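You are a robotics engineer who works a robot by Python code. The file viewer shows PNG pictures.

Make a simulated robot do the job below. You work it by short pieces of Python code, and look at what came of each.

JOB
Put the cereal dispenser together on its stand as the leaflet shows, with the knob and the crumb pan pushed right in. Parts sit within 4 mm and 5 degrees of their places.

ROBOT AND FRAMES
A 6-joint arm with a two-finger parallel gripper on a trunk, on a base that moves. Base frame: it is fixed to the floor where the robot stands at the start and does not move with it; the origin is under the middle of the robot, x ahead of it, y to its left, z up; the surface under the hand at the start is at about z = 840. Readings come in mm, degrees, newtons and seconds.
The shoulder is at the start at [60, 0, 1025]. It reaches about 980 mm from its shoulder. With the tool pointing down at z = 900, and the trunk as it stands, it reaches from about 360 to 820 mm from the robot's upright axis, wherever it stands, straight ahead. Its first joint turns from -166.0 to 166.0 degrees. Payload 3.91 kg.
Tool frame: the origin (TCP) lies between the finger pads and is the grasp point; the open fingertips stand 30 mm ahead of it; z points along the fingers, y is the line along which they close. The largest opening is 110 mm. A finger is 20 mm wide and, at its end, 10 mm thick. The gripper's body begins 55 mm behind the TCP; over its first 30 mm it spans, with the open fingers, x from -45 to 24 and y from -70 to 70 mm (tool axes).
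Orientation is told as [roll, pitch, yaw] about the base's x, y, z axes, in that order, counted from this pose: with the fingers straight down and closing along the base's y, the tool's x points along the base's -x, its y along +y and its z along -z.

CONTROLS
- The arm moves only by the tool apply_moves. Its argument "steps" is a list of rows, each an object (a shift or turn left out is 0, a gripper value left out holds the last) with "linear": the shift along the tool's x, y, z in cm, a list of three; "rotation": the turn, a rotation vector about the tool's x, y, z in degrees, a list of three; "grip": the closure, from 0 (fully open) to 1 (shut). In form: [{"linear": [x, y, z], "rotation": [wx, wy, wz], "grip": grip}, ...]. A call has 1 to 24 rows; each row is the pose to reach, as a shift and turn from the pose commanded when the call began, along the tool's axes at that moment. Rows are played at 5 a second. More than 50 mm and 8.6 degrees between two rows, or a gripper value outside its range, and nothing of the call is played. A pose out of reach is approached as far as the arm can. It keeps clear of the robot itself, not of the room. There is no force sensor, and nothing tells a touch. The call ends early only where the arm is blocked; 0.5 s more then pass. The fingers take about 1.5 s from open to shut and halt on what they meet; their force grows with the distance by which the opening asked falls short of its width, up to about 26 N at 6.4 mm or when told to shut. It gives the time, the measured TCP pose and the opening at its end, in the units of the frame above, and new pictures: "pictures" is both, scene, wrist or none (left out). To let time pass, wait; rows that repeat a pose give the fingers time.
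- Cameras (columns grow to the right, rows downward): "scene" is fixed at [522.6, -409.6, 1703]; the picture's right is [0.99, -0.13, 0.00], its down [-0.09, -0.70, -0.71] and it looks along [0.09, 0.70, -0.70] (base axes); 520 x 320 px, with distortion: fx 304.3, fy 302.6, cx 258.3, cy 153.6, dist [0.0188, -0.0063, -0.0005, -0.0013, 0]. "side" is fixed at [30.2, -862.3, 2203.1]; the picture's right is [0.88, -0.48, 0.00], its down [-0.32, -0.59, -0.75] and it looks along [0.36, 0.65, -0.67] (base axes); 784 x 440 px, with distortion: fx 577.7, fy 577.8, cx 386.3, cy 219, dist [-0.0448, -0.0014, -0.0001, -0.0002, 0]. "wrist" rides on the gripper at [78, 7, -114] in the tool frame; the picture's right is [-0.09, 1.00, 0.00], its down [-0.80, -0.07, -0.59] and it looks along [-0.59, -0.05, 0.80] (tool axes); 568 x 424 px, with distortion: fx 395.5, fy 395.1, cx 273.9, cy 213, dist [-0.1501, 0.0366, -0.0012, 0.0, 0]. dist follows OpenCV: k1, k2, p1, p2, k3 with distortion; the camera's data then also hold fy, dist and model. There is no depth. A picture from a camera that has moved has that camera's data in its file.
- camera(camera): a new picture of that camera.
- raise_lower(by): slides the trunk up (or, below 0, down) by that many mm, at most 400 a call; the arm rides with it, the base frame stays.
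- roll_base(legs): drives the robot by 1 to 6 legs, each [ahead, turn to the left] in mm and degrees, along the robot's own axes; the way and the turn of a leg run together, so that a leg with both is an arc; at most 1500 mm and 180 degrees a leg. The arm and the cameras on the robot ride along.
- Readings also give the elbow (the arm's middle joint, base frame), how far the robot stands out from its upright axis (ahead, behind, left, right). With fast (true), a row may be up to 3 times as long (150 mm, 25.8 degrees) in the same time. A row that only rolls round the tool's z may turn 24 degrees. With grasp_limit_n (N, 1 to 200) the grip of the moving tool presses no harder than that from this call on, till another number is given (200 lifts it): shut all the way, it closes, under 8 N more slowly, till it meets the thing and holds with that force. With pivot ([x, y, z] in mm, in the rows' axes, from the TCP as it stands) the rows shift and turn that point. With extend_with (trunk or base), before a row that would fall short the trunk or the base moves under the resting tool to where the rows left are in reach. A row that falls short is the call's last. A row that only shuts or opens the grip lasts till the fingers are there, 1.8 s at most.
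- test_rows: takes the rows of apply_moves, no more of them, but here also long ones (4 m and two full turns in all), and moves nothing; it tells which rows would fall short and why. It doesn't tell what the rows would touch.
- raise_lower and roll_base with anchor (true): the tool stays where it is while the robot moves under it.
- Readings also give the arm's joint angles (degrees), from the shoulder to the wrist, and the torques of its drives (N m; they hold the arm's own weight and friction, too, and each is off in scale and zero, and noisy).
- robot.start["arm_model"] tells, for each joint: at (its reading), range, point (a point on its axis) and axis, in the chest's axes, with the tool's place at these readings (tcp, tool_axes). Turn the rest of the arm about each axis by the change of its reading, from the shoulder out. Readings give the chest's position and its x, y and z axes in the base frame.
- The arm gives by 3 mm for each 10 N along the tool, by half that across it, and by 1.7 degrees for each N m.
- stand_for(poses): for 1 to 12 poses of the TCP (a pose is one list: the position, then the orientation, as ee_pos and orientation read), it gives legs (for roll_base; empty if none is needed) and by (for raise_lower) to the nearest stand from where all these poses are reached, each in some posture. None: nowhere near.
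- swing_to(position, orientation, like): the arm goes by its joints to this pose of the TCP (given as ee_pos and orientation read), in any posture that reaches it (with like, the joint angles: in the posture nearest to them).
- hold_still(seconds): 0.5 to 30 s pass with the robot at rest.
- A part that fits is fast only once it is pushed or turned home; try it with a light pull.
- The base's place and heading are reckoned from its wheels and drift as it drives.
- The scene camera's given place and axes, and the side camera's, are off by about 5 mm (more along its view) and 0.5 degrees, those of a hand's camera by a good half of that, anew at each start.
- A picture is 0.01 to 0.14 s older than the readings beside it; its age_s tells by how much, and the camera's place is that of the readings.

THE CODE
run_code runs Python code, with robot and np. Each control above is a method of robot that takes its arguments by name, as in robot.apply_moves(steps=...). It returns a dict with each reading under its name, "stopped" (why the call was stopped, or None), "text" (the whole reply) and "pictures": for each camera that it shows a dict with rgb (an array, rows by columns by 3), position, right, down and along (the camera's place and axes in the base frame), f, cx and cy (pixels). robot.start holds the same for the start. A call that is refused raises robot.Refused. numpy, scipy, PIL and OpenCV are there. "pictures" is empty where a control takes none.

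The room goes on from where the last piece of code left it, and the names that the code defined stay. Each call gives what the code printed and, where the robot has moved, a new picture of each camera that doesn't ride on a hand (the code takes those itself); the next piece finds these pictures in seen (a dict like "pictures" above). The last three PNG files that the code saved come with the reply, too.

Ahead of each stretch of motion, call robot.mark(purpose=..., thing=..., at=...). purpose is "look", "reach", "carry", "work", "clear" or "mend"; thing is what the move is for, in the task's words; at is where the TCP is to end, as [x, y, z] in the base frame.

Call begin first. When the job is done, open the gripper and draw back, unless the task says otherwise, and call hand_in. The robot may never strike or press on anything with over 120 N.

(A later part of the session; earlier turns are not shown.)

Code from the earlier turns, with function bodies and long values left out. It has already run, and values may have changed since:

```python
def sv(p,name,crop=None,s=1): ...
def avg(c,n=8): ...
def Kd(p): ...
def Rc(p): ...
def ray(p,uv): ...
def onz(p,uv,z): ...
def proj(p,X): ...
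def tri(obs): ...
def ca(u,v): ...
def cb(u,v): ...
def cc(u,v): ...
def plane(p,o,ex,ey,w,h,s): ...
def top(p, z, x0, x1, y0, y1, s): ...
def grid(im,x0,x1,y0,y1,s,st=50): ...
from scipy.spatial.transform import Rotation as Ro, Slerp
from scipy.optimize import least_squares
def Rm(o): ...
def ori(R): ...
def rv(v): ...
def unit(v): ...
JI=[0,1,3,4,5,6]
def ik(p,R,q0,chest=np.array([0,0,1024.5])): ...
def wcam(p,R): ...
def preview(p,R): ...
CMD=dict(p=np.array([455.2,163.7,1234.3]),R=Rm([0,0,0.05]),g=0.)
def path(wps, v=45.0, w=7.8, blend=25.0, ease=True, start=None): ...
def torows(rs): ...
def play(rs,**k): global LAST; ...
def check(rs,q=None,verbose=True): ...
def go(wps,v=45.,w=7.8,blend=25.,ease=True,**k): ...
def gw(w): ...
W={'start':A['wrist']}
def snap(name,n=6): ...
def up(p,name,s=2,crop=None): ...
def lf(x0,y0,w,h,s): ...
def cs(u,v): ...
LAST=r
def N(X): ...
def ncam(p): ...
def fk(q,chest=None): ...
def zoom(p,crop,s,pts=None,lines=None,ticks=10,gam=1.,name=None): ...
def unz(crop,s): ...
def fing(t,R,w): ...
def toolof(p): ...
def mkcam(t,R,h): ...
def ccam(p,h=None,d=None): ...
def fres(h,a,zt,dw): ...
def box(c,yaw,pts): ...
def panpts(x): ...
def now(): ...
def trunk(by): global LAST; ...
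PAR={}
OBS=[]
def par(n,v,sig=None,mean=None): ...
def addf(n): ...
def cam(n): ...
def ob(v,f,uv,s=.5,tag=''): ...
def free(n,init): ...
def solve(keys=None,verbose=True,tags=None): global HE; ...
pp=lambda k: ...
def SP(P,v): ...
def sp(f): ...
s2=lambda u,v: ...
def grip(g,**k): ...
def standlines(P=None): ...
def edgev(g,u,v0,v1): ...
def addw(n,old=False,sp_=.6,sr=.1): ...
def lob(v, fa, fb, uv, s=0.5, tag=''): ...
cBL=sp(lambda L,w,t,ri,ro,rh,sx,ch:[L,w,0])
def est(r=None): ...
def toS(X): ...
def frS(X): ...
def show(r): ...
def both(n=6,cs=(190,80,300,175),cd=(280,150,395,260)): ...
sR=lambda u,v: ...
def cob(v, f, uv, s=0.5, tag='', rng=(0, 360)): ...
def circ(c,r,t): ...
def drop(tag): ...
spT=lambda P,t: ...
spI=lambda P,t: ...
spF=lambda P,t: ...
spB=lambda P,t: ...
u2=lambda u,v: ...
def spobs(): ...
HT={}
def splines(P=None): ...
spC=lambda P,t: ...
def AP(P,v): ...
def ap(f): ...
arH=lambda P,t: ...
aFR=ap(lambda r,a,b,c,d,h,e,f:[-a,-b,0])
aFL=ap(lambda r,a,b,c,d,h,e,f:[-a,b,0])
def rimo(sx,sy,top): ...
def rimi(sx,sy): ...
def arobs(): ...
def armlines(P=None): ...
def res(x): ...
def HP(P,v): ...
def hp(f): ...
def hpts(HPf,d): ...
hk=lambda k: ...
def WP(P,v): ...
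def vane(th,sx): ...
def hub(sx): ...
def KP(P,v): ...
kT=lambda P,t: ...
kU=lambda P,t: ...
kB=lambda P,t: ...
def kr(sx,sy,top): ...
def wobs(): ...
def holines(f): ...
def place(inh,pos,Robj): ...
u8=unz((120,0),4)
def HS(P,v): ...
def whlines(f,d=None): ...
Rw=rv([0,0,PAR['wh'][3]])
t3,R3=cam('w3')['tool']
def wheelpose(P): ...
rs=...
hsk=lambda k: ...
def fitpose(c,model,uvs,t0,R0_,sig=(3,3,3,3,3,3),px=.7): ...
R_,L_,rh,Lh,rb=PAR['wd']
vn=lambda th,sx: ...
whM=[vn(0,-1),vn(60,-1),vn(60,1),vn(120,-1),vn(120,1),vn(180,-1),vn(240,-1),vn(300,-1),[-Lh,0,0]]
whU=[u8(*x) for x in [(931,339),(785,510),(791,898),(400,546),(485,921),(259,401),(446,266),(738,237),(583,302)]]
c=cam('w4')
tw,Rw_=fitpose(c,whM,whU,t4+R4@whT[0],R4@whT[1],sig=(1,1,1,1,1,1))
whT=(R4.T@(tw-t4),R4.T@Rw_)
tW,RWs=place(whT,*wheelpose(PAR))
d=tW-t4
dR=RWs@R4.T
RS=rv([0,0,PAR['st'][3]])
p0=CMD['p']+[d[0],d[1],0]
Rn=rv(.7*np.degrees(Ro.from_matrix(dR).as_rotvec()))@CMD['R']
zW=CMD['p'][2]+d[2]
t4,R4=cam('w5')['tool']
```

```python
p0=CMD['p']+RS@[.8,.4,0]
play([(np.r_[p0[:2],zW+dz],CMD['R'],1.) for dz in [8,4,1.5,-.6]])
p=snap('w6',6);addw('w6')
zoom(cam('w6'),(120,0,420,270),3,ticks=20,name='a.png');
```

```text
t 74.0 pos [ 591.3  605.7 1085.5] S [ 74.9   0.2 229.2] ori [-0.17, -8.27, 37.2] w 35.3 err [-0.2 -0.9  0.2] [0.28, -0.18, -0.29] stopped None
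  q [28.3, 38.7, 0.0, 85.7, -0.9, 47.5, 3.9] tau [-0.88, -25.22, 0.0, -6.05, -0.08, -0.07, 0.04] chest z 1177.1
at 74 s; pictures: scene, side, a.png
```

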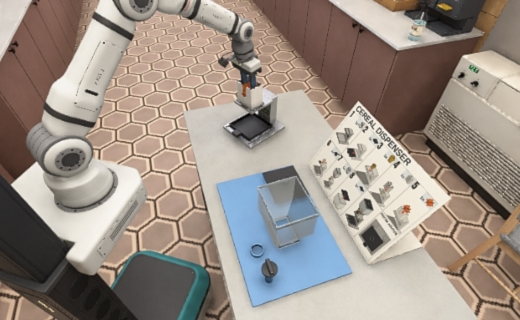

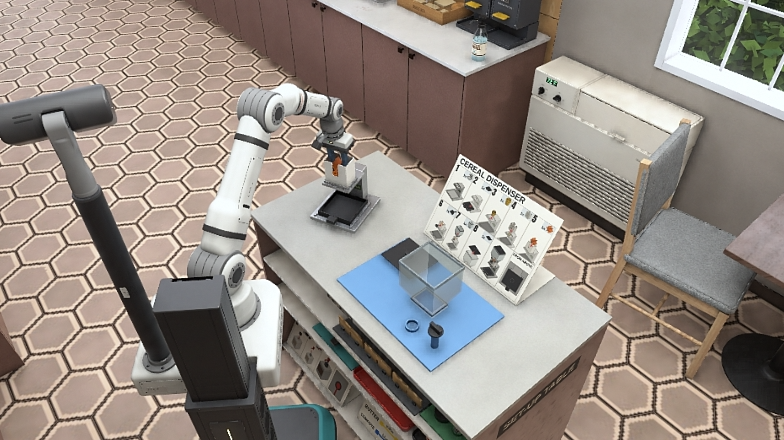

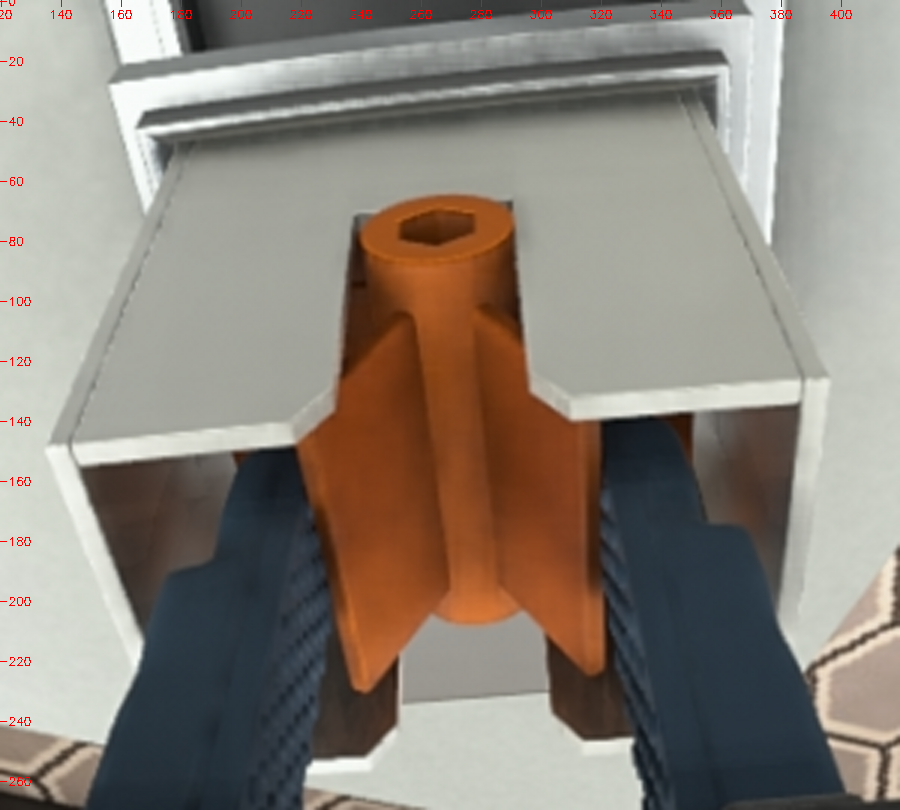

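```python
u10=unz((120,0),3)
for k,uv in dict(NR=(46,447),NL=(830,376),iNR=(77,467),iNL=(801,402),sNR=(354,213),sNL=(513,199),cNR=(292,422),cNL=(573,397)).items(): ob('w6',hsk(k),u10(*uv),.7,'hs:'+k)
for f,uv in [(aFR,(108,84)),(aFL,(752,13)),(rimo(-1,-1,0),(144,112)),(rimo(-1,1,0),(719,49))]: ob('w6',f,u10(*uv),.6,'ar2:p')
solve(verbose=False)
t6,R6=cam('w6')['tool'];wp,wR=wheelpose(PAR);print((t6+R6@whT[0]-wp)@wR,PAR['hs'],PAR['hd'])
```

```text
[ 0.7  0.8 -0.2] [ 0.3 -0.   0.3 -0.4] [29.  41.8 89.2  2.9 10.8 10.6 39.1 39.1 14.7  5.4]
at 74 s; pictures: none, as the robot has not moved
```

```python
robot.mark(purpose='clear',thing='wheel',at=(CMD['p']+[0,0,50]).tolist())
p0=CMD['p']+RS@[0,-.6,0]
play([(p0,CMD['R'],1.),(p0,CMD['R'],gw(41))])
p=snap('w7',8);addw('w7');zoom(cam('w7'),(120,0,420,270),4,ticks=20,name='a.png')
wp,wR=wheelpose(PAR);print(wp)
# knob insertion orientation: tool z along the axle, tool x to the right, y down
RK=np.c_[-wR[:,1],[0,0,-1],wR[:,0]];print(np.linalg.det(RK),ori(RK))
for dx in [-140,-120,-66]:
    print(dx,ik(wp+wR[:,0]*dx,RK,[26,45,0,140,0,-90,-90],np.array(LAST['chest position'])))
print(ik(np.array([603.3,-38.1,949.6]),Rm([0,0,104.3]),[93,50,0,90,0,45,-140],np.array(LAST['chest position'])))
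```

```text
t 74.6 pos [ 591.6  606.6 1085.3] S [ 75.7   0.7 228.9] ori [-0.21, -8.08, 37.55] w 41.6 err [-0.3  0.5  0. ] [0.14, -0.06, 0.06] stopped None
  q [28.3, 38.8, 0.0, 85.6, -0.9, 47.6, 3.5] tau [-0.83, -26.23, 0.05, -5.73, -0.08, -0.15, 0.1] chest z 1177.0
[ 594.7  607.8 1039.2]
0.9999999999999999 [-90.    0.  127.4]
-140 (array([  25.2,   49.2,    0. ,  141.8,    6.4, -101. ,  -88.8]), np.float64(6.908621845029496e-06))
-120 (array([ 25.6,  49. ,   0. , 138.8,   5.9, -97.8, -89.2]), np.float64(5.41920478636341e-06))
-66 (array([ 26.5,  49.3,   0. , 130.4,   5. , -89.8, -90. ]), np.float64(3.419063552332583e-06))
(array([  94.1,   44.2,    0. ,  101.2,    0. ,   34.6, -129.5]), np.float64(1.0351452235402495e-05))
at 75 s; pictures: scene, side, a.png
```

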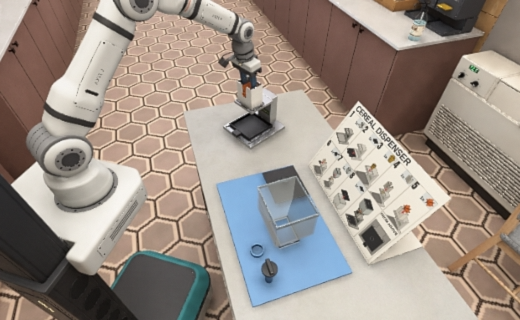

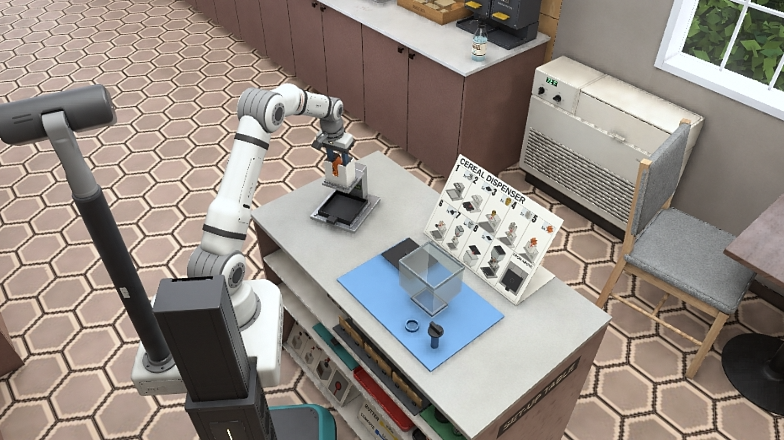

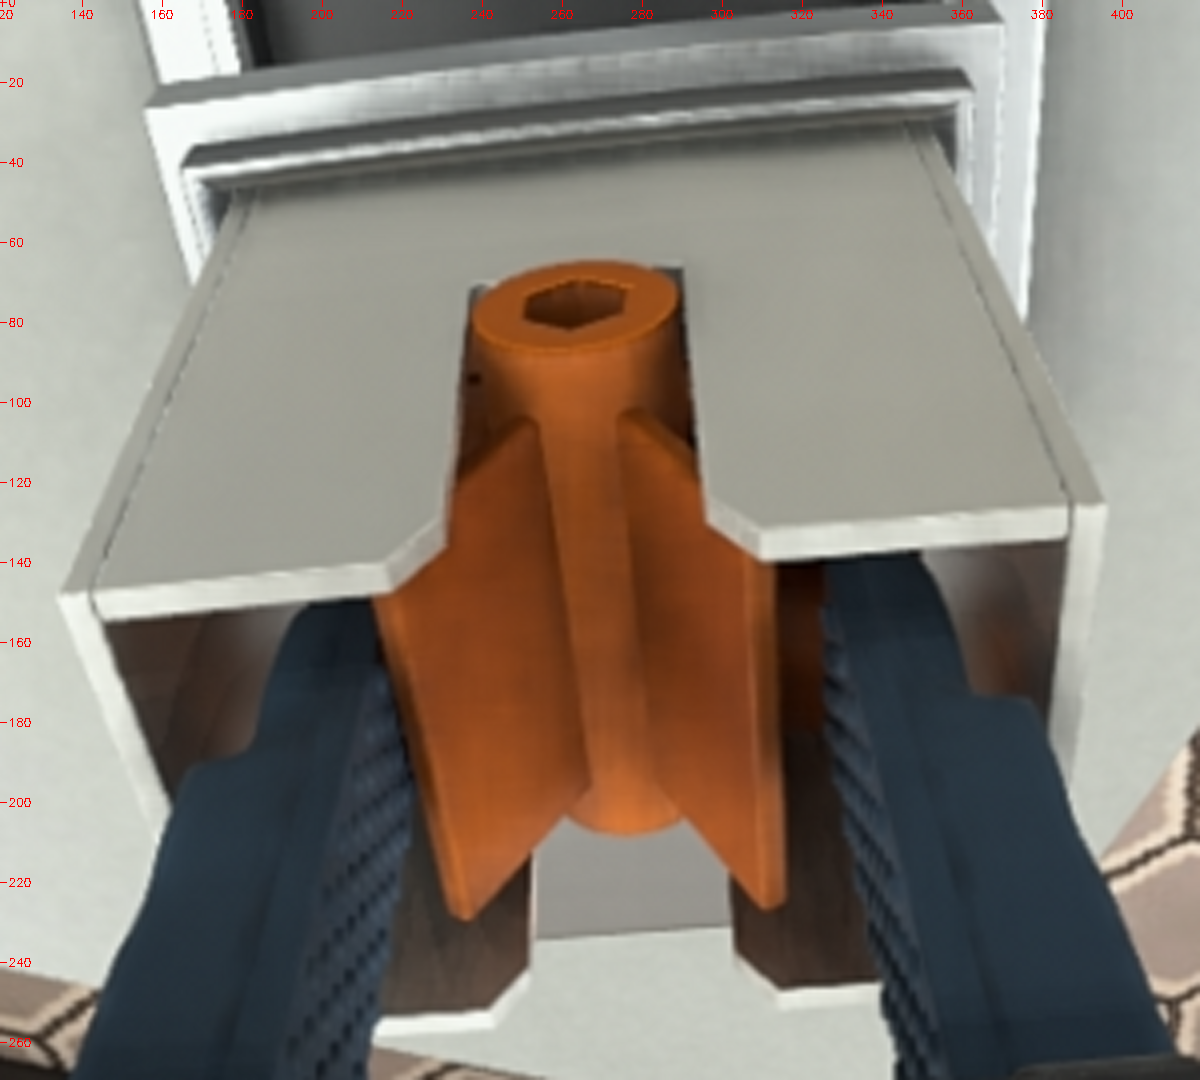

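```python
p0=CMD['p'].copy()
play([(p0+[0,0,dz],CMD['R'],gw(41)) for dz in [8,22,40]])
p=snap('w8',10);addw('w8');zoom(cam('w8'),(140,0,400,230),5,ticks=20,name='a.png')
oK=[0,0,104.3];gK=PAR['kn'][:3]+[0,0,31.6]
robot.mark(purpose='reach',thing='knob',at=gK.tolist())
rs=path([([600,520,1140],[0,-6,46],gw(41)),([590,200,1120],[0,-3,80],gw(40)),([600,-25,1085],[0,0,101],gw(40)),(gK+[0,0,55],oK,gw(40))],blend=50);check(rs);play(rs)
p=snap('k1',10);addw('k1')
def knlines(f):
    r_,t_,a,b,h,rt=PAR['kd'];t=np.linspace(0,360,25)
    return [f(circ([0,0,0],r_,t)),f(circ([0,0,-t_],r_,t)),f([[a,b,h],[a,-b,h],[-a,-b,h],[-a,b,h],[a,b,h]])]
zoom(cam('k1'),(170,0,370,200),5,ticks=20,name='b.png',gam=.6,lines=knlines(lambda v:KP(PAR,v)));zoom(cam('k1'),(200,0,340,150),8,name='c.png',gam=.6);
```

```text
t 75.8 pos [ 591.4  607.2 1124.8] S [ 75.9   1.3 268.4] ori [-0.19, -8.08, 37.53] w 41.6 err [-0.5  1.  -0.5] [0.15, -0.06, 0.04] stopped None
  q [28.4, 36.2, 0.0, 83.4, -0.8, 52.4, 3.4] tau [-0.84, -25.07, 0.39, -6.0, -0.02, -0.13, 0.11] chest z 1177.0
18 rows; qmin [  30.1   20.4   85.8   -0.2   40.4 -129.5    0. ] qmax [ 94.1  38.5 110.4   4.4  52.3  -0.7   0. ] maxstep [4.9 4.2 4.3 1.3 4.2 9.5 0. ] end [  94.1   38.5  101.1    0.    40.4 -129.5    0. ]
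t 79.8 pos [ 603.2  -39.1 1004.6] S [-311.  -516.6  148.2] ori [-0.17, -0.21, 104.18] w 40.2 err [-0.1 -1.  -0.1] [0.24, -0.12, -0.12] stopped None
  q [94.2, 38.5, 0.0, 101.0, 0.4, 40.5, -129.8] tau [-0.9, -24.87, 0.13, -5.01, -0.11, -0.13, 0.07] chest z 1177.1
at 80 s; pictures: scene, side, a.png, b.png, c.png
```

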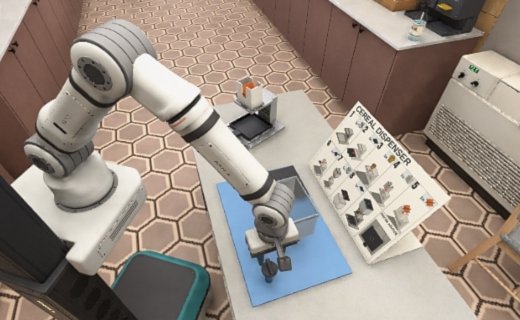

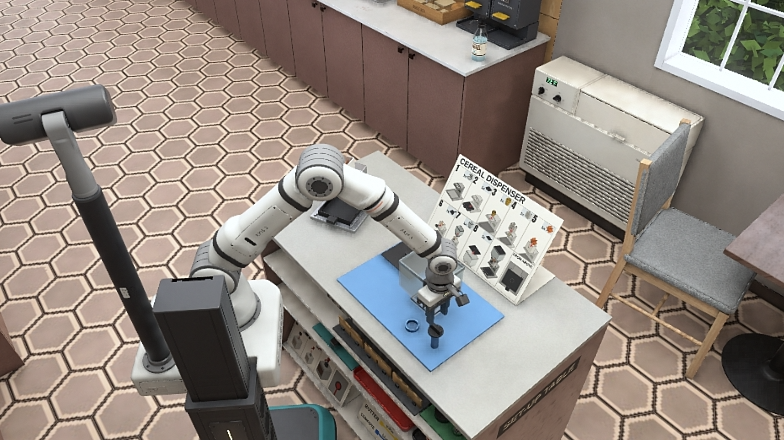

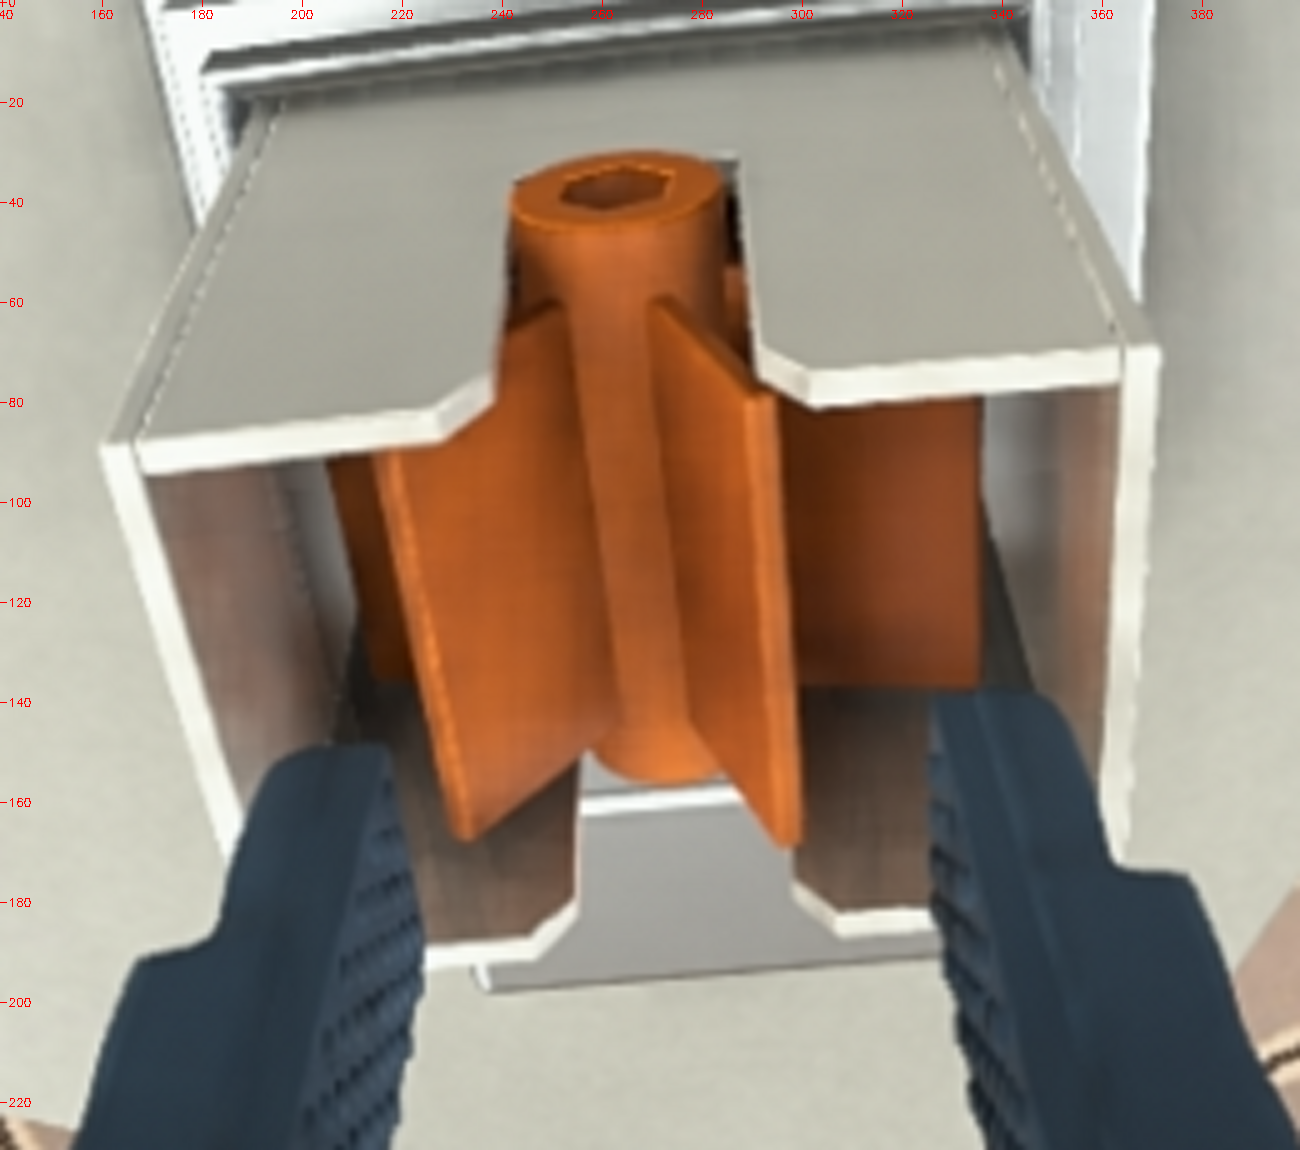

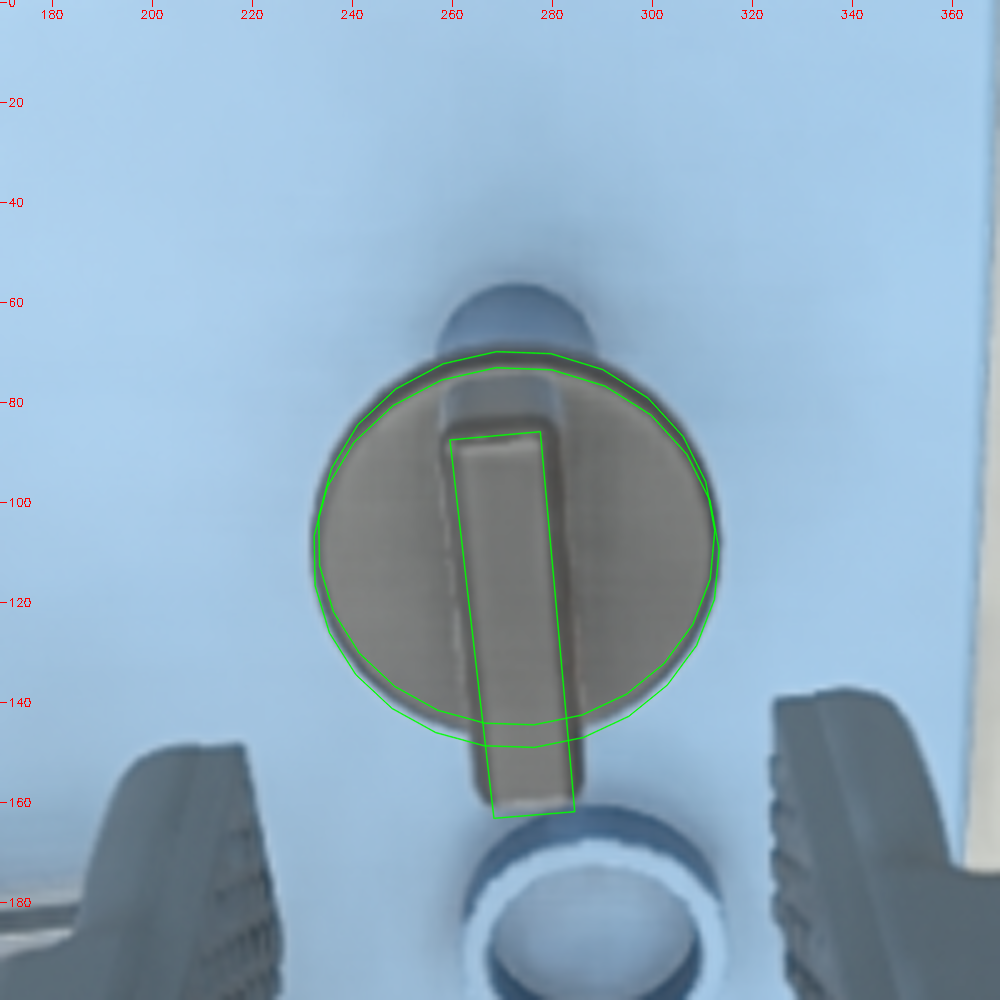

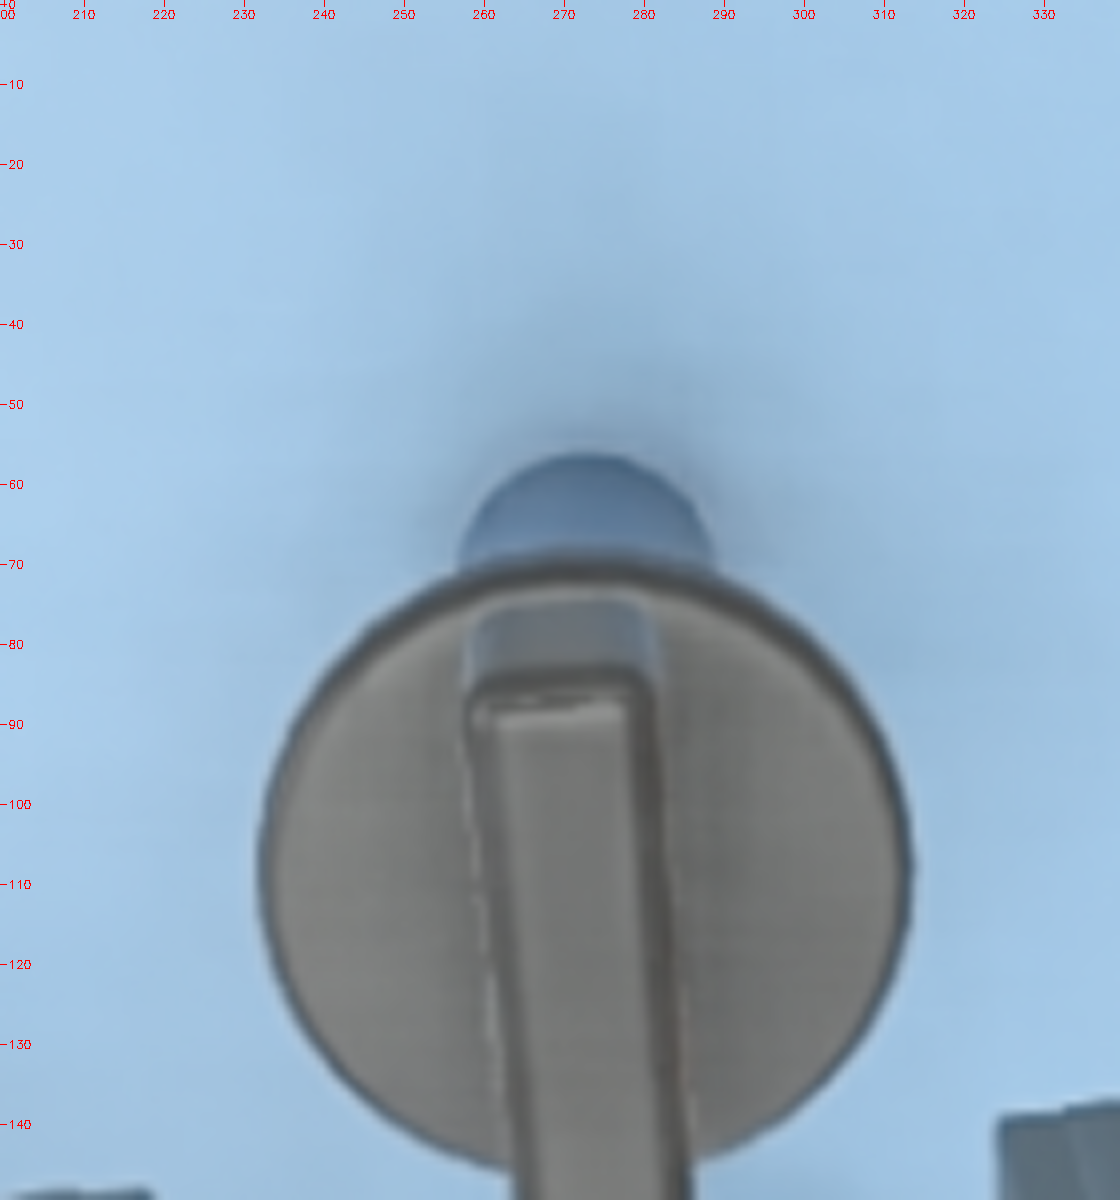

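```python
uk1=unz((200,0),8);uk2=unz((170,0),5)
cob('k1',kU,[uk1(585,548),uk1(400,606),uk1(780,608)],.7,'kn2:U');cob('k1',kT,[uk1(257,870),uk1(914,870),uk1(400,1120),uk1(790,1110)],.7,'kn2:T');cob('k1',kB,[uk1(585,452),uk1(495,492),uk1(680,495)],.6,'kn2:B')
OBS[:]=[o for o in OBS if o[4]!='kn:r' or True]
par('kw',[5.],[1.])
def kre(sx,sy): return lambda P:KP(P,[sx*P['kd'][2],sy*P['kw'][0],P['kd'][4]-1])
lob('k1',kre(-1,-1),kre(1,-1),[uk1(469,720),uk1(514,1190),uk2(474,775)],.5,'kn2:l');lob('k1',kre(-1,1),kre(1,1),[uk1(657,720),uk1(692,1190),uk2(586,775)],.5,'kn2:l')
u11=unz((140,0),5)
for k,uv in dict(NR=(99,445),NL=(1163,345),iNR=(142,476),iNL=(1121,383),sNL=(738,157),cNR=(438,413),cNL=(809,370)).items(): ob('w8',hsk(k),u11(*uv),.6,'hs:'+k)
ob('w8',rimo(-1,-1,0),u11(207,56),.7,'ar2:p')
solve(verbose=False)
for k in ['he','hs','kn','kd','kw','v_k1','v_w8']: print(k,PAR[k].round(2).tolist())
wp,wR=wheelpose(PAR)
tw,Rw_=fitpose(cam('w8'),[vn(60,-1),vn(60,1),vn(120,1),vn(0,1),vn(180,1),[-Lh,0,0]],[u11(*x) for x in [(760,395),(789,848),(467,840),(978,688),(378,682),(617,187)]],wp,wR,sig=(3,1.5,.3,15,.3,1.5))
WHs=(tw,Rw_)
tk,Rk=cam('k1')['tool'];off=tk-CMD['p'];print(off)
oK=[0,0,PAR['kn'][3]];gK=PAR['kn'][:3]+[0,0,31.8]
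go([(gK-off*.8,oK,gw(22))],v=18)
p=snap('k2',8);addw('k2');zoom(cam('k2'),(170,30,380,240),5,ticks=20,name='b.png',gam=.6,lines=knlines(lambda v:KP(PAR,v)));print((PAR['kn'][:3]-cam('k2')['tool'][0])@rv([0,0,PAR['kn'][3]]))
```

```text
he [0.89, -0.14, 3.38, -0.06, -0.04, -0.31]
hs [0.17, 0.04, 0.25, -0.32]
kn [603.33, -38.36, 918.06, 103.56]
kd [21.31, 5.42, 20.04, 4.18, 17.38, 10.57]
kw [5.61]
v_k1 [0.02, 0.57, 0.32, 0.01, 0.01, 0.01]
v_w8 [0.68, -0.46, 0.22, 0.02, 0.03, -0.06]
fit [0.59, -0.58, -0.06, 9.96, -0.13, 0.17] +- [0.2 0.2 0.3 0.4 0.2 0.3] res 1.16
[-0.1 -0.4  0.2]
t 81.3 pos [602.3 -38.  949.3] S [-311.2 -515.1   92.9] ori [-0.02, 0.08, 103.65] w 26.4 err [-1.1 -0.  -0.4] [-0.08, -0.04, 0.09] stopped None
  q [94.1, 44.3, 0.0, 101.1, -0.2, 34.5, -128.7] tau [0.07, -24.92, 0.25, -4.82, -0.06, 0.03, 0.1] chest z 1177.1
[ -0.6  -1.  -31.2]
at 81 s; pictures: scene, side, b.png
```

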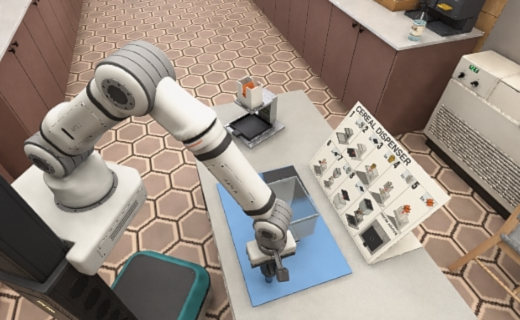

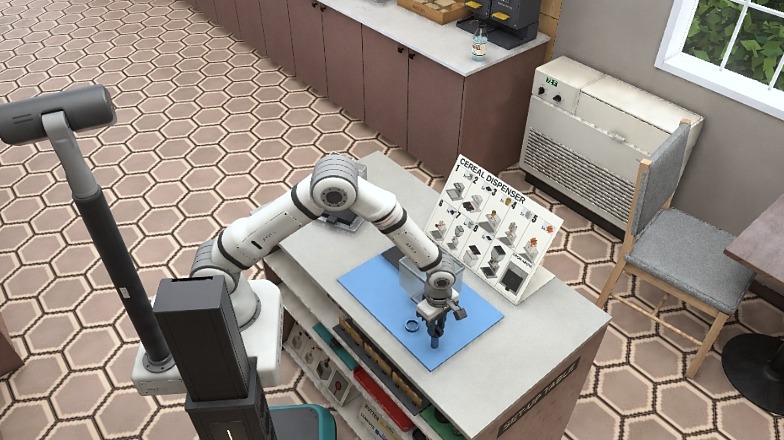

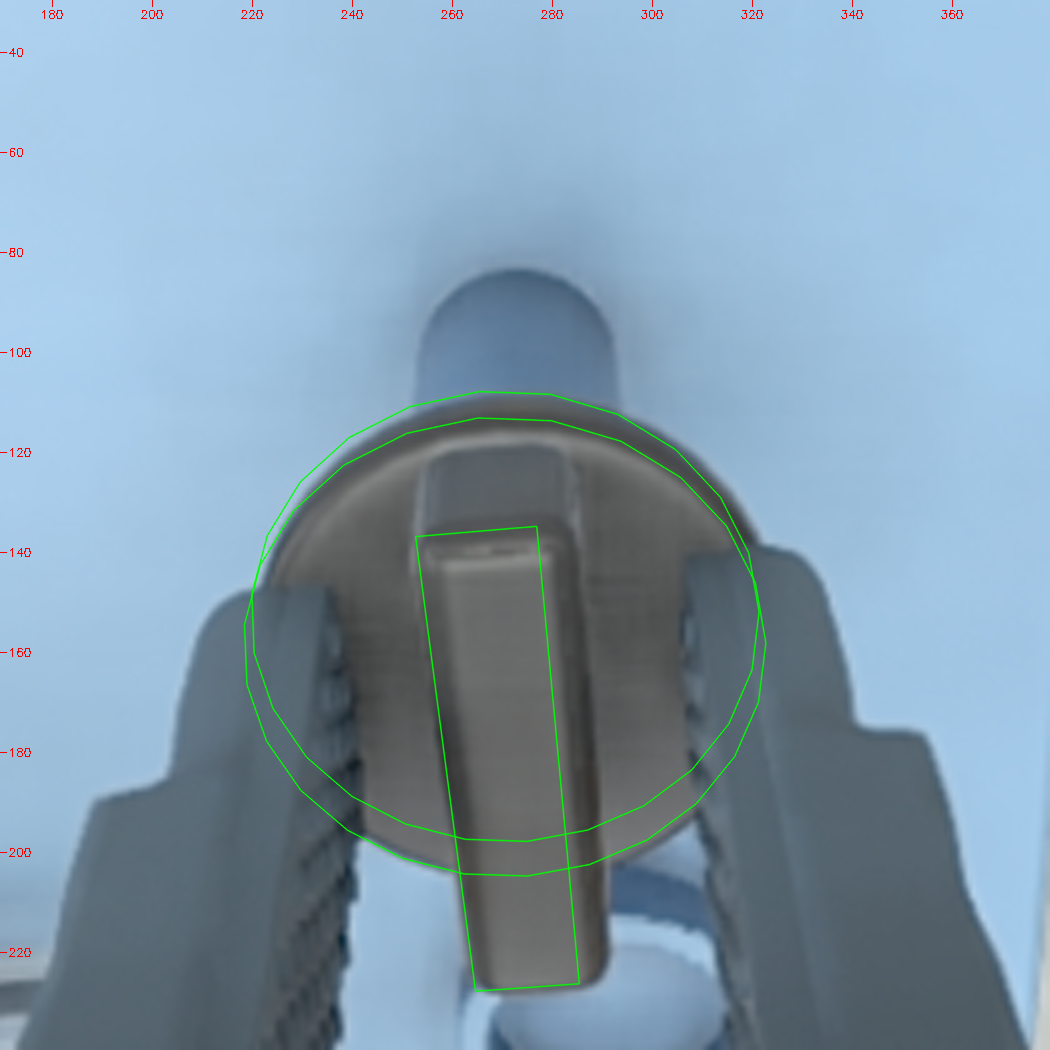

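```python
grip(1.)
p=snap('k3',8);addw('k3')
robot.mark(purpose='carry',thing='knob',at=(wp-wR[:,0]*135).tolist())
p0=CMD['p'].copy()
go([(p0+[0,0,85],None)],v=22)
p=snap('k4',16);addw('k4')
sv(np.hstack([zoom(W['k3'],(205,60,345,240),4,gam=.6,ticks=20),zoom(p,(205,60,345,240),4,gam=.6,ticks=20)]),'a.png')
zoom(p,(235,30,310,130),10,gam=.6,name='b.png')
a,b=both(12);sv(np.hstack([zoom(a,(245,225,295,290),10,gam=.7),zoom(b,(410,290,460,355),10,gam=.7)]),'c.png')
```

```text
t 81.9 pos [602.2 -38.4 949.3] S [-311.5 -515.4   92.8] ori [-0.03, 0.05, 103.65] w 10.9 err [-1.1 -0.4 -0.4] [-0.04, -0.04, 0.09] stopped None
  q [94.1, 44.3, 0.0, 101.0, -0.1, 34.6, -128.8] tau [-0.59, -25.34, 0.4, -4.4, -0.02, -0.04, 0.06] chest z 1177.1
t 83.4 pos [ 602.2  -38.3 1035.2] S [-311.4 -515.3  178.7] ori [0.02, 0.07, 103.67] w 10.9 err [-1.2 -0.3  0.5] [-0.08, 0.0, 0.11] stopped None
  q [94.1, 35.7, 0.0, 100.6, -0.1, 43.7, -128.8] tau [-1.16, -23.24, 0.04, -5.09, -0.11, 0.09, 0.1] chest z 1177.1
at 83 s; pictures: scene, side, a.png, b.png, c.png
```

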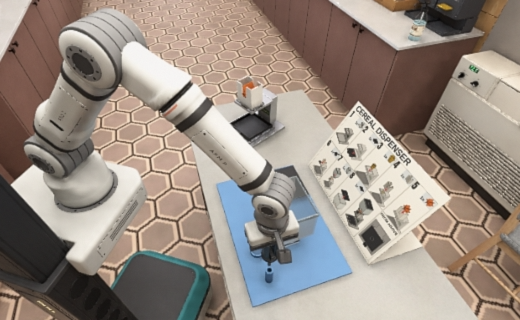

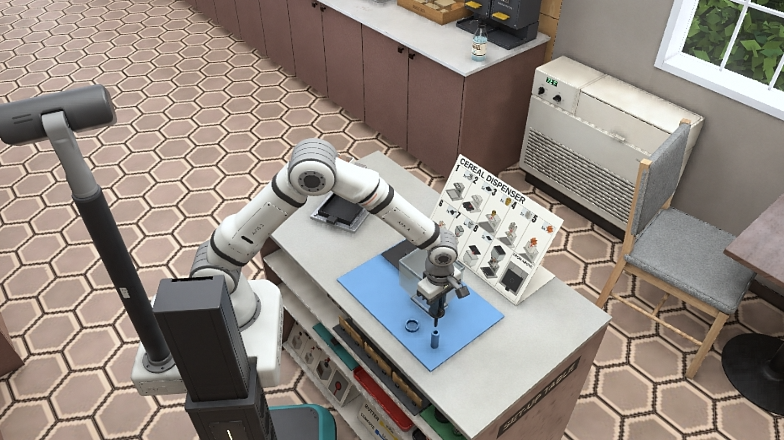

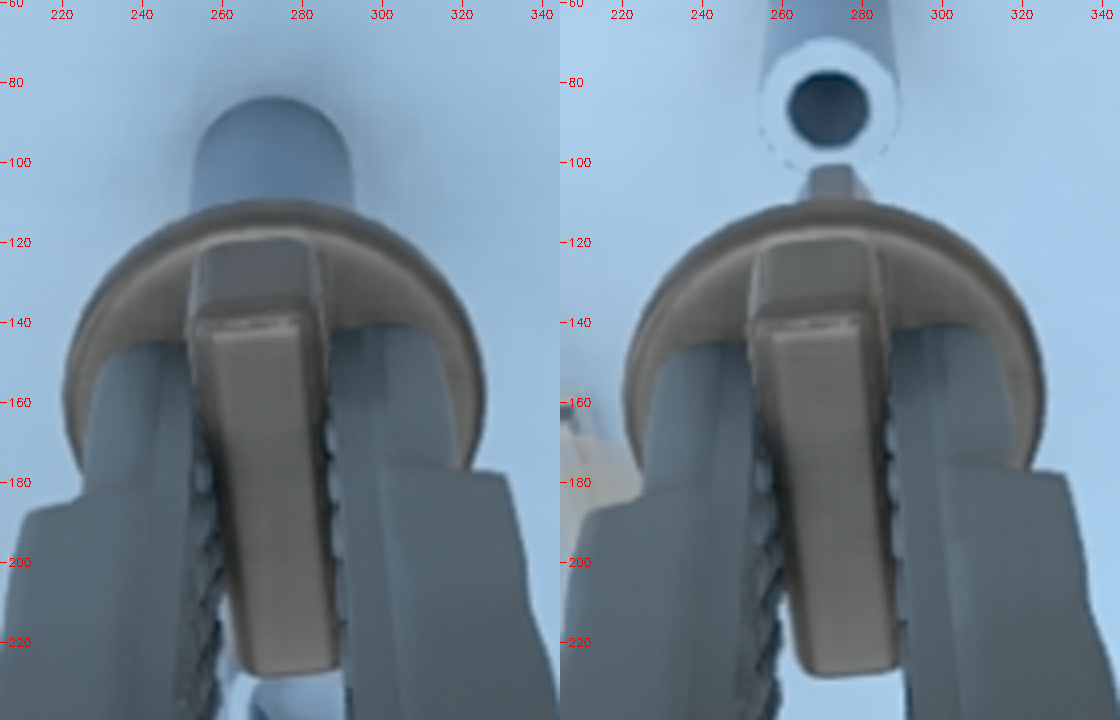

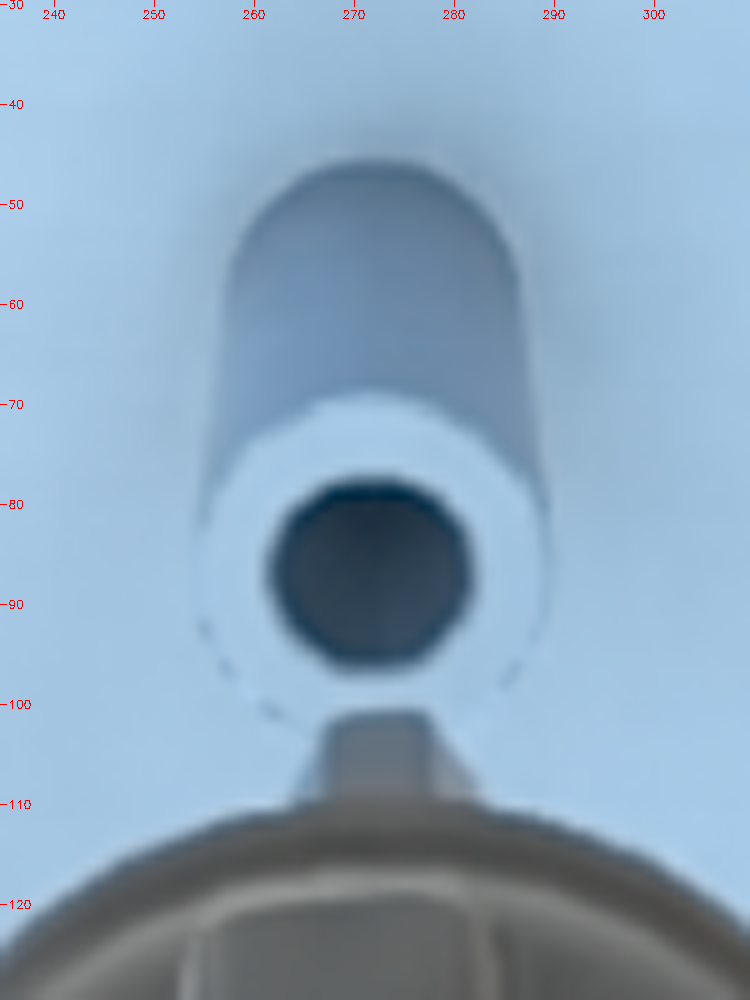

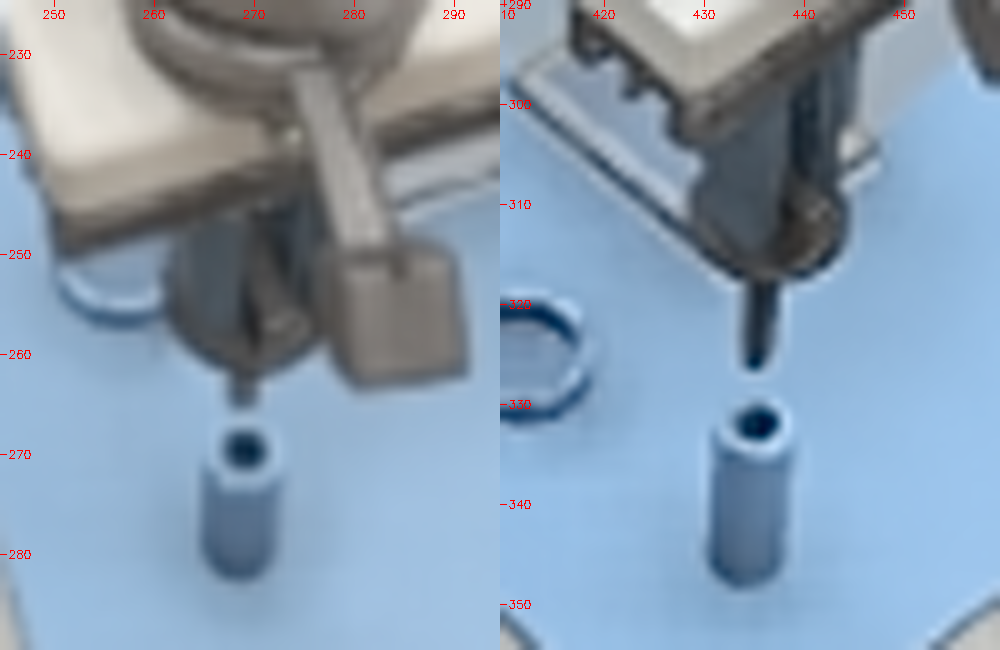

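```python
c0=mkcam(np.zeros(3),np.eye(3),PAR['he'])
uk4=unz((235,30),10)
for uv in [(325,715),(430,708)]:
    v=ray(c0,uk4(*uv));print('tip edge',c0['position']+v*(4.5-c0['position'][0])/v[0])
t4,R4=cam('k4')['tool']
X,e=tri([(cam('scene'),(268.8,265.0)),(cam('side'),(434.9,326.3))]);print(R4.T@(X-t4),e)
X,e=tri([(cam('scene'),(269.0,269.4)),(cam('side'),(435.1,331.8)),(cam('k4'),uk4(371,576))]);print('tube top',X,R4.T@(X-t4),e)
# disc in the hand
ud=lambda u,v:unz((205,60),4)(u-560,v)
def res(x):
    t=np.linspace(0,360,1441);o=[]
    for dz,uvs in [(PAR['kd'][1],[uk4(385,797),uk4(100,868),uk4(650,860),ud(665,278),ud(995,270)]),(1.,[ud(622,400),ud(1047,398)])]:
        q=proj(c0,circ([x[0],x[1],x[2]+dz],PAR['kd'][0],t));o+=[np.linalg.norm(q-uv,axis=1).min() for uv in uvs]
    return np.r_[np.array(o)/.5,(x[2]-31.3)/.7]
s=least_squares(res,[0,0,31.3]);print(s.x,s.fun)
print('from the stand-still fit',cam('k3')['tool'][1].T@(PAR['kn'][:3]-cam('k3')['tool'][0]))
```

```text
tip edge [ 4.5 -2.6 90.9]
tip edge [ 4.5  3.  90.6]
[ -1.3   0.6 101.5] [array([-0.1, -0.1]), array([0.1, 0.1])]
tube top [602.6 -38.4 909.6] [  0.1  -0.4 125.5] [array([ 0., -0.]), array([0.1, 0.1]), array([0.4, 0.3])]
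[ 0.2  0.1 30.2] [ 0.3  0.8  0.2  0.3  0.8  1.5  2.1 -1.6]
from the stand-still fit [ 0.2 -1.1 31.2]
at 83 s; pictures: none, as the robot has not moved
```

```python
from scipy.interpolate import PchipInterpolator
chest=np.array(LAST['chest position']);Cax=np.array(LAST['chest axes']).T;SH=chest+Cax@[59.9,0,0.2];hd=np.degrees(np.arctan2(Cax[1,0],Cax[0,0]))
def keyq(b,rho,zw,phi,j6,q0):
    wpos=SH+[rho*np.cos(np.radians(b)),rho*np.sin(np.radians(b)),zw-SH[2]];R=Rm([0,-phi,b]);p=wpos+205*R[:,2]
    def f(x):
        q=np.array([hd-b,x[0],0,x[1],0,x[2],0.]);pp,RR=fk(q);return np.r_[pp-p,200*(RR[:,2]-R[:,2])]
    x=least_squares(f,np.array(q0)[[1,3,5]]).x;return np.array([hd-b,x[0],0,x[1],0,x[2],j6])
twh,Rwh=WHs
bore=twh-Rwh[:,0]*Lh
roll=10.
def RKof(roll): return wR@rv([roll,0,0])@np.c_[[0,-1,0],[0,0,-1],[1,0,0]]
knT=np.array([.2,.15,0])
def kpose(gap,roll,bore=None):
    R=RKof(roll);return (globals()['bore'] if bore is None else bore)-R@(knT+[0,0,100+gap]),R
qs,_=ik(CMD['p'],CMD['R'],LAST['joint angles'],chest)
qe,_=ik(*kpose(20,roll),[26,45,0,140,0,-90,-90],chest);print(qs,qe)
K=[qs]
for k in [(-23,505,1335,10,-125),(-6,430,1310,36,-113),(18,340,1205,64,-97)]: K.append(keyq(*k,K[-1]))
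K.append(qe);K=np.array(K);print(K)
def jrows(K,g,v=44.,w=7.6):
    d=np.r_[0,np.cumsum(np.abs(np.diff(K,axis=0)).max(1))];f=PchipInterpolator(d,K);u=np.linspace(0,d[-1],400);Q=f(u);PP=[fk(q) for q in Q]
    T=np.r_[0,np.cumsum([max(np.linalg.norm(b[0]-a[0])/v,np.degrees(Ro.from_matrix(a[1].T@b[1]).magnitude())/w) for a,b in zip(PP,PP[1:])])]
    n=int(np.ceil(T[-1]+1.2));dd=np.ones(n);dd[0]=.5;dd[-1]=.35;s=np.cumsum(dd)/dd.sum()*T[-1];Qs=f(np.interp(s,T,u))
    return [(*fk(q),g) for q in Qs],Qs
rs,Qs=jrows(K,1.);print(len(rs));print(Qs[:,JI])
def boxd(X,c,yaw,h):
    Y=np.abs((X-c)@rv([0,0,yaw]))-h;return np.linalg.norm(np.maximum(Y,0),axis=1).min()
HAND=np.array([[0,0,100],[0,0,70],[21,0,36],[-21,0,36],[0,21,36],[0,-21,36]]+[[x,y,z] for x in(-45,24) for y in(-70,0,70) for z in(-55,-85)]+[[x,y,z] for x in(65,110) for y in(-20,30) for z in(-100,-150)],float)
hopc=np.mean(list(HT.values()),0)
for p_,R_k,g in rs:
    X=HAND@R_k.T+p_;print(p_,'tip',toS(X[0]),'hopper',round(boxd(X,np.r_[hopc[:2],934],13.4,[62,73,87])),'housing',round(boxd(X,HS(PAR,[0,0,45]),37.5,[31,42,45])))
print(robot.test_rows(steps=torows(rs[:24]))['text'])
```

```text
[  94.1   35.6    0.   100.6   -0.    43.8 -128.7] [  25.1   49.4    0.   143.3    6.5 -102.7  -78.6]
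[[  94.1   35.6    0.   100.6   -0.    43.8 -128.7]
 [  91.9   22.7    0.   105.     0.    42.3 -125. ]
 [  74.9   16.     0.   120.2    0.     7.7 -113. ]
 [  50.9   20.5    0.   139.1    0.   -43.6  -97. ]
 [  25.1   49.4    0.   143.3    6.5 -102.7  -78.6]]
19
[[  93.9   33.1  101.2   -0.    43.8 -128.2]
 [  93.3   27.9  102.6   -0.    43.4 -127. ]
 [  91.8   22.5  105.3    0.    42.1 -124.8]
 [  87.5   19.1  109.9    0.    34.8 -121.1]
 [  83.3   17.4  113.5    0.    25.9 -118.3]
 [  79.1   16.4  116.9    0.    16.7 -115.7]
 [  74.7   16.   120.4    0.     7.4 -112.9]
 [  70.5   16.2  124.2    0.    -1.5 -110. ]
 [  66.3   16.7  128.2    0.   -10.4 -107.2]
 [  62.    17.5  132.1    0.   -19.5 -104.4]
 [  57.6   18.5  135.7    0.   -29.  -101.5]
 [  53.1   19.8  138.3    0.   -38.8  -98.5]
 [  49.1   21.2  139.6    0.   -47.7  -95.7]
 [  44.7   24.   140.7    0.5  -57.4  -92.7]
 [  39.9   28.4  141.7    1.4  -68.2  -89.3]
 [  35.3   34.   142.5    2.7  -78.8  -86. ]
 [  30.8   40.3  143.1    4.3  -89.1  -82.8]
 [  26.6   47.   143.3    5.9  -99.2  -79.7]
 [  25.1   49.4  143.3    6.5 -102.7  -78.6]]
[ 605.   -36.7 1055.5] tip [-306.7 -518.7   99.1] hopper 40 housing 537
[ 607.4  -31.2 1096.9] tip [-298.1 -522.1  141. ] hopper 52 housing 535
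[ 605.5  -14.8 1133.8] tip [-285.7 -514.   178.9] hopper 43 housing 524
[ 615.3   24.3 1142.2] tip [-247.3 -497.   189.7] hopper 26 housing 487
[ 632.1   60.5 1145.2] tip [-203.1 -486.6  196.8] hopper 32 housing 454
[ 646.9   98.4 1146.6] tip [-158.8 -471.9  203.6] hopper 39 housing 419
[ 655.9  139.  1143.9] tip [-117.5 -448.9  206.8] hopper 42 housing 381
[ 655.9  179.9 1135.3] tip [ -84.3 -417.5  203.5] hopper 41 housing 342
[ 649.   219.8 1124.8] tip [ -57.9 -381.1  198.3] hopper 49 housing 302
[ 637.4  258.9 1115.3] tip [ -35.7 -341.3  194.5] hopper 84 housing 264
[ 623.7  298.  1109.6] tip [ -15.1 -299.2  195.5] hopper 114 housing 231
[ 611.4  337.4 1111. ] tip [   7.  -256.8  205.5] hopper 138 housing 194
[ 603.1  373.2 1118.8] tip [  29.1 -219.2  223.1] hopper 145 housing 157
[ 589.9  409.7 1120.1] tip [  46.3 -177.1  234.1] hopper 155 housing 118
[ 569.8  444.9 1111. ] tip [  55.7 -131.1  234. ] hopper 170 housing 80
[ 545.2  473.8 1093.7] tip [ 56.  -87.7 223.9] hopper 190 housing 46
[ 517.3  495.9 1071.7] tip [ 48.6 -48.2 208. ] hopper 213 housing 6
[ 486.8  511.8 1047.8] tip [ 34.7 -12.3 189.6] hopper 232 housing 13
[ 475.6  516.  1039.5] tip [ 28.5  -0.3 183. ] hopper 239 housing 19
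every row is in reach
at 83 s; pictures: scene, side
```

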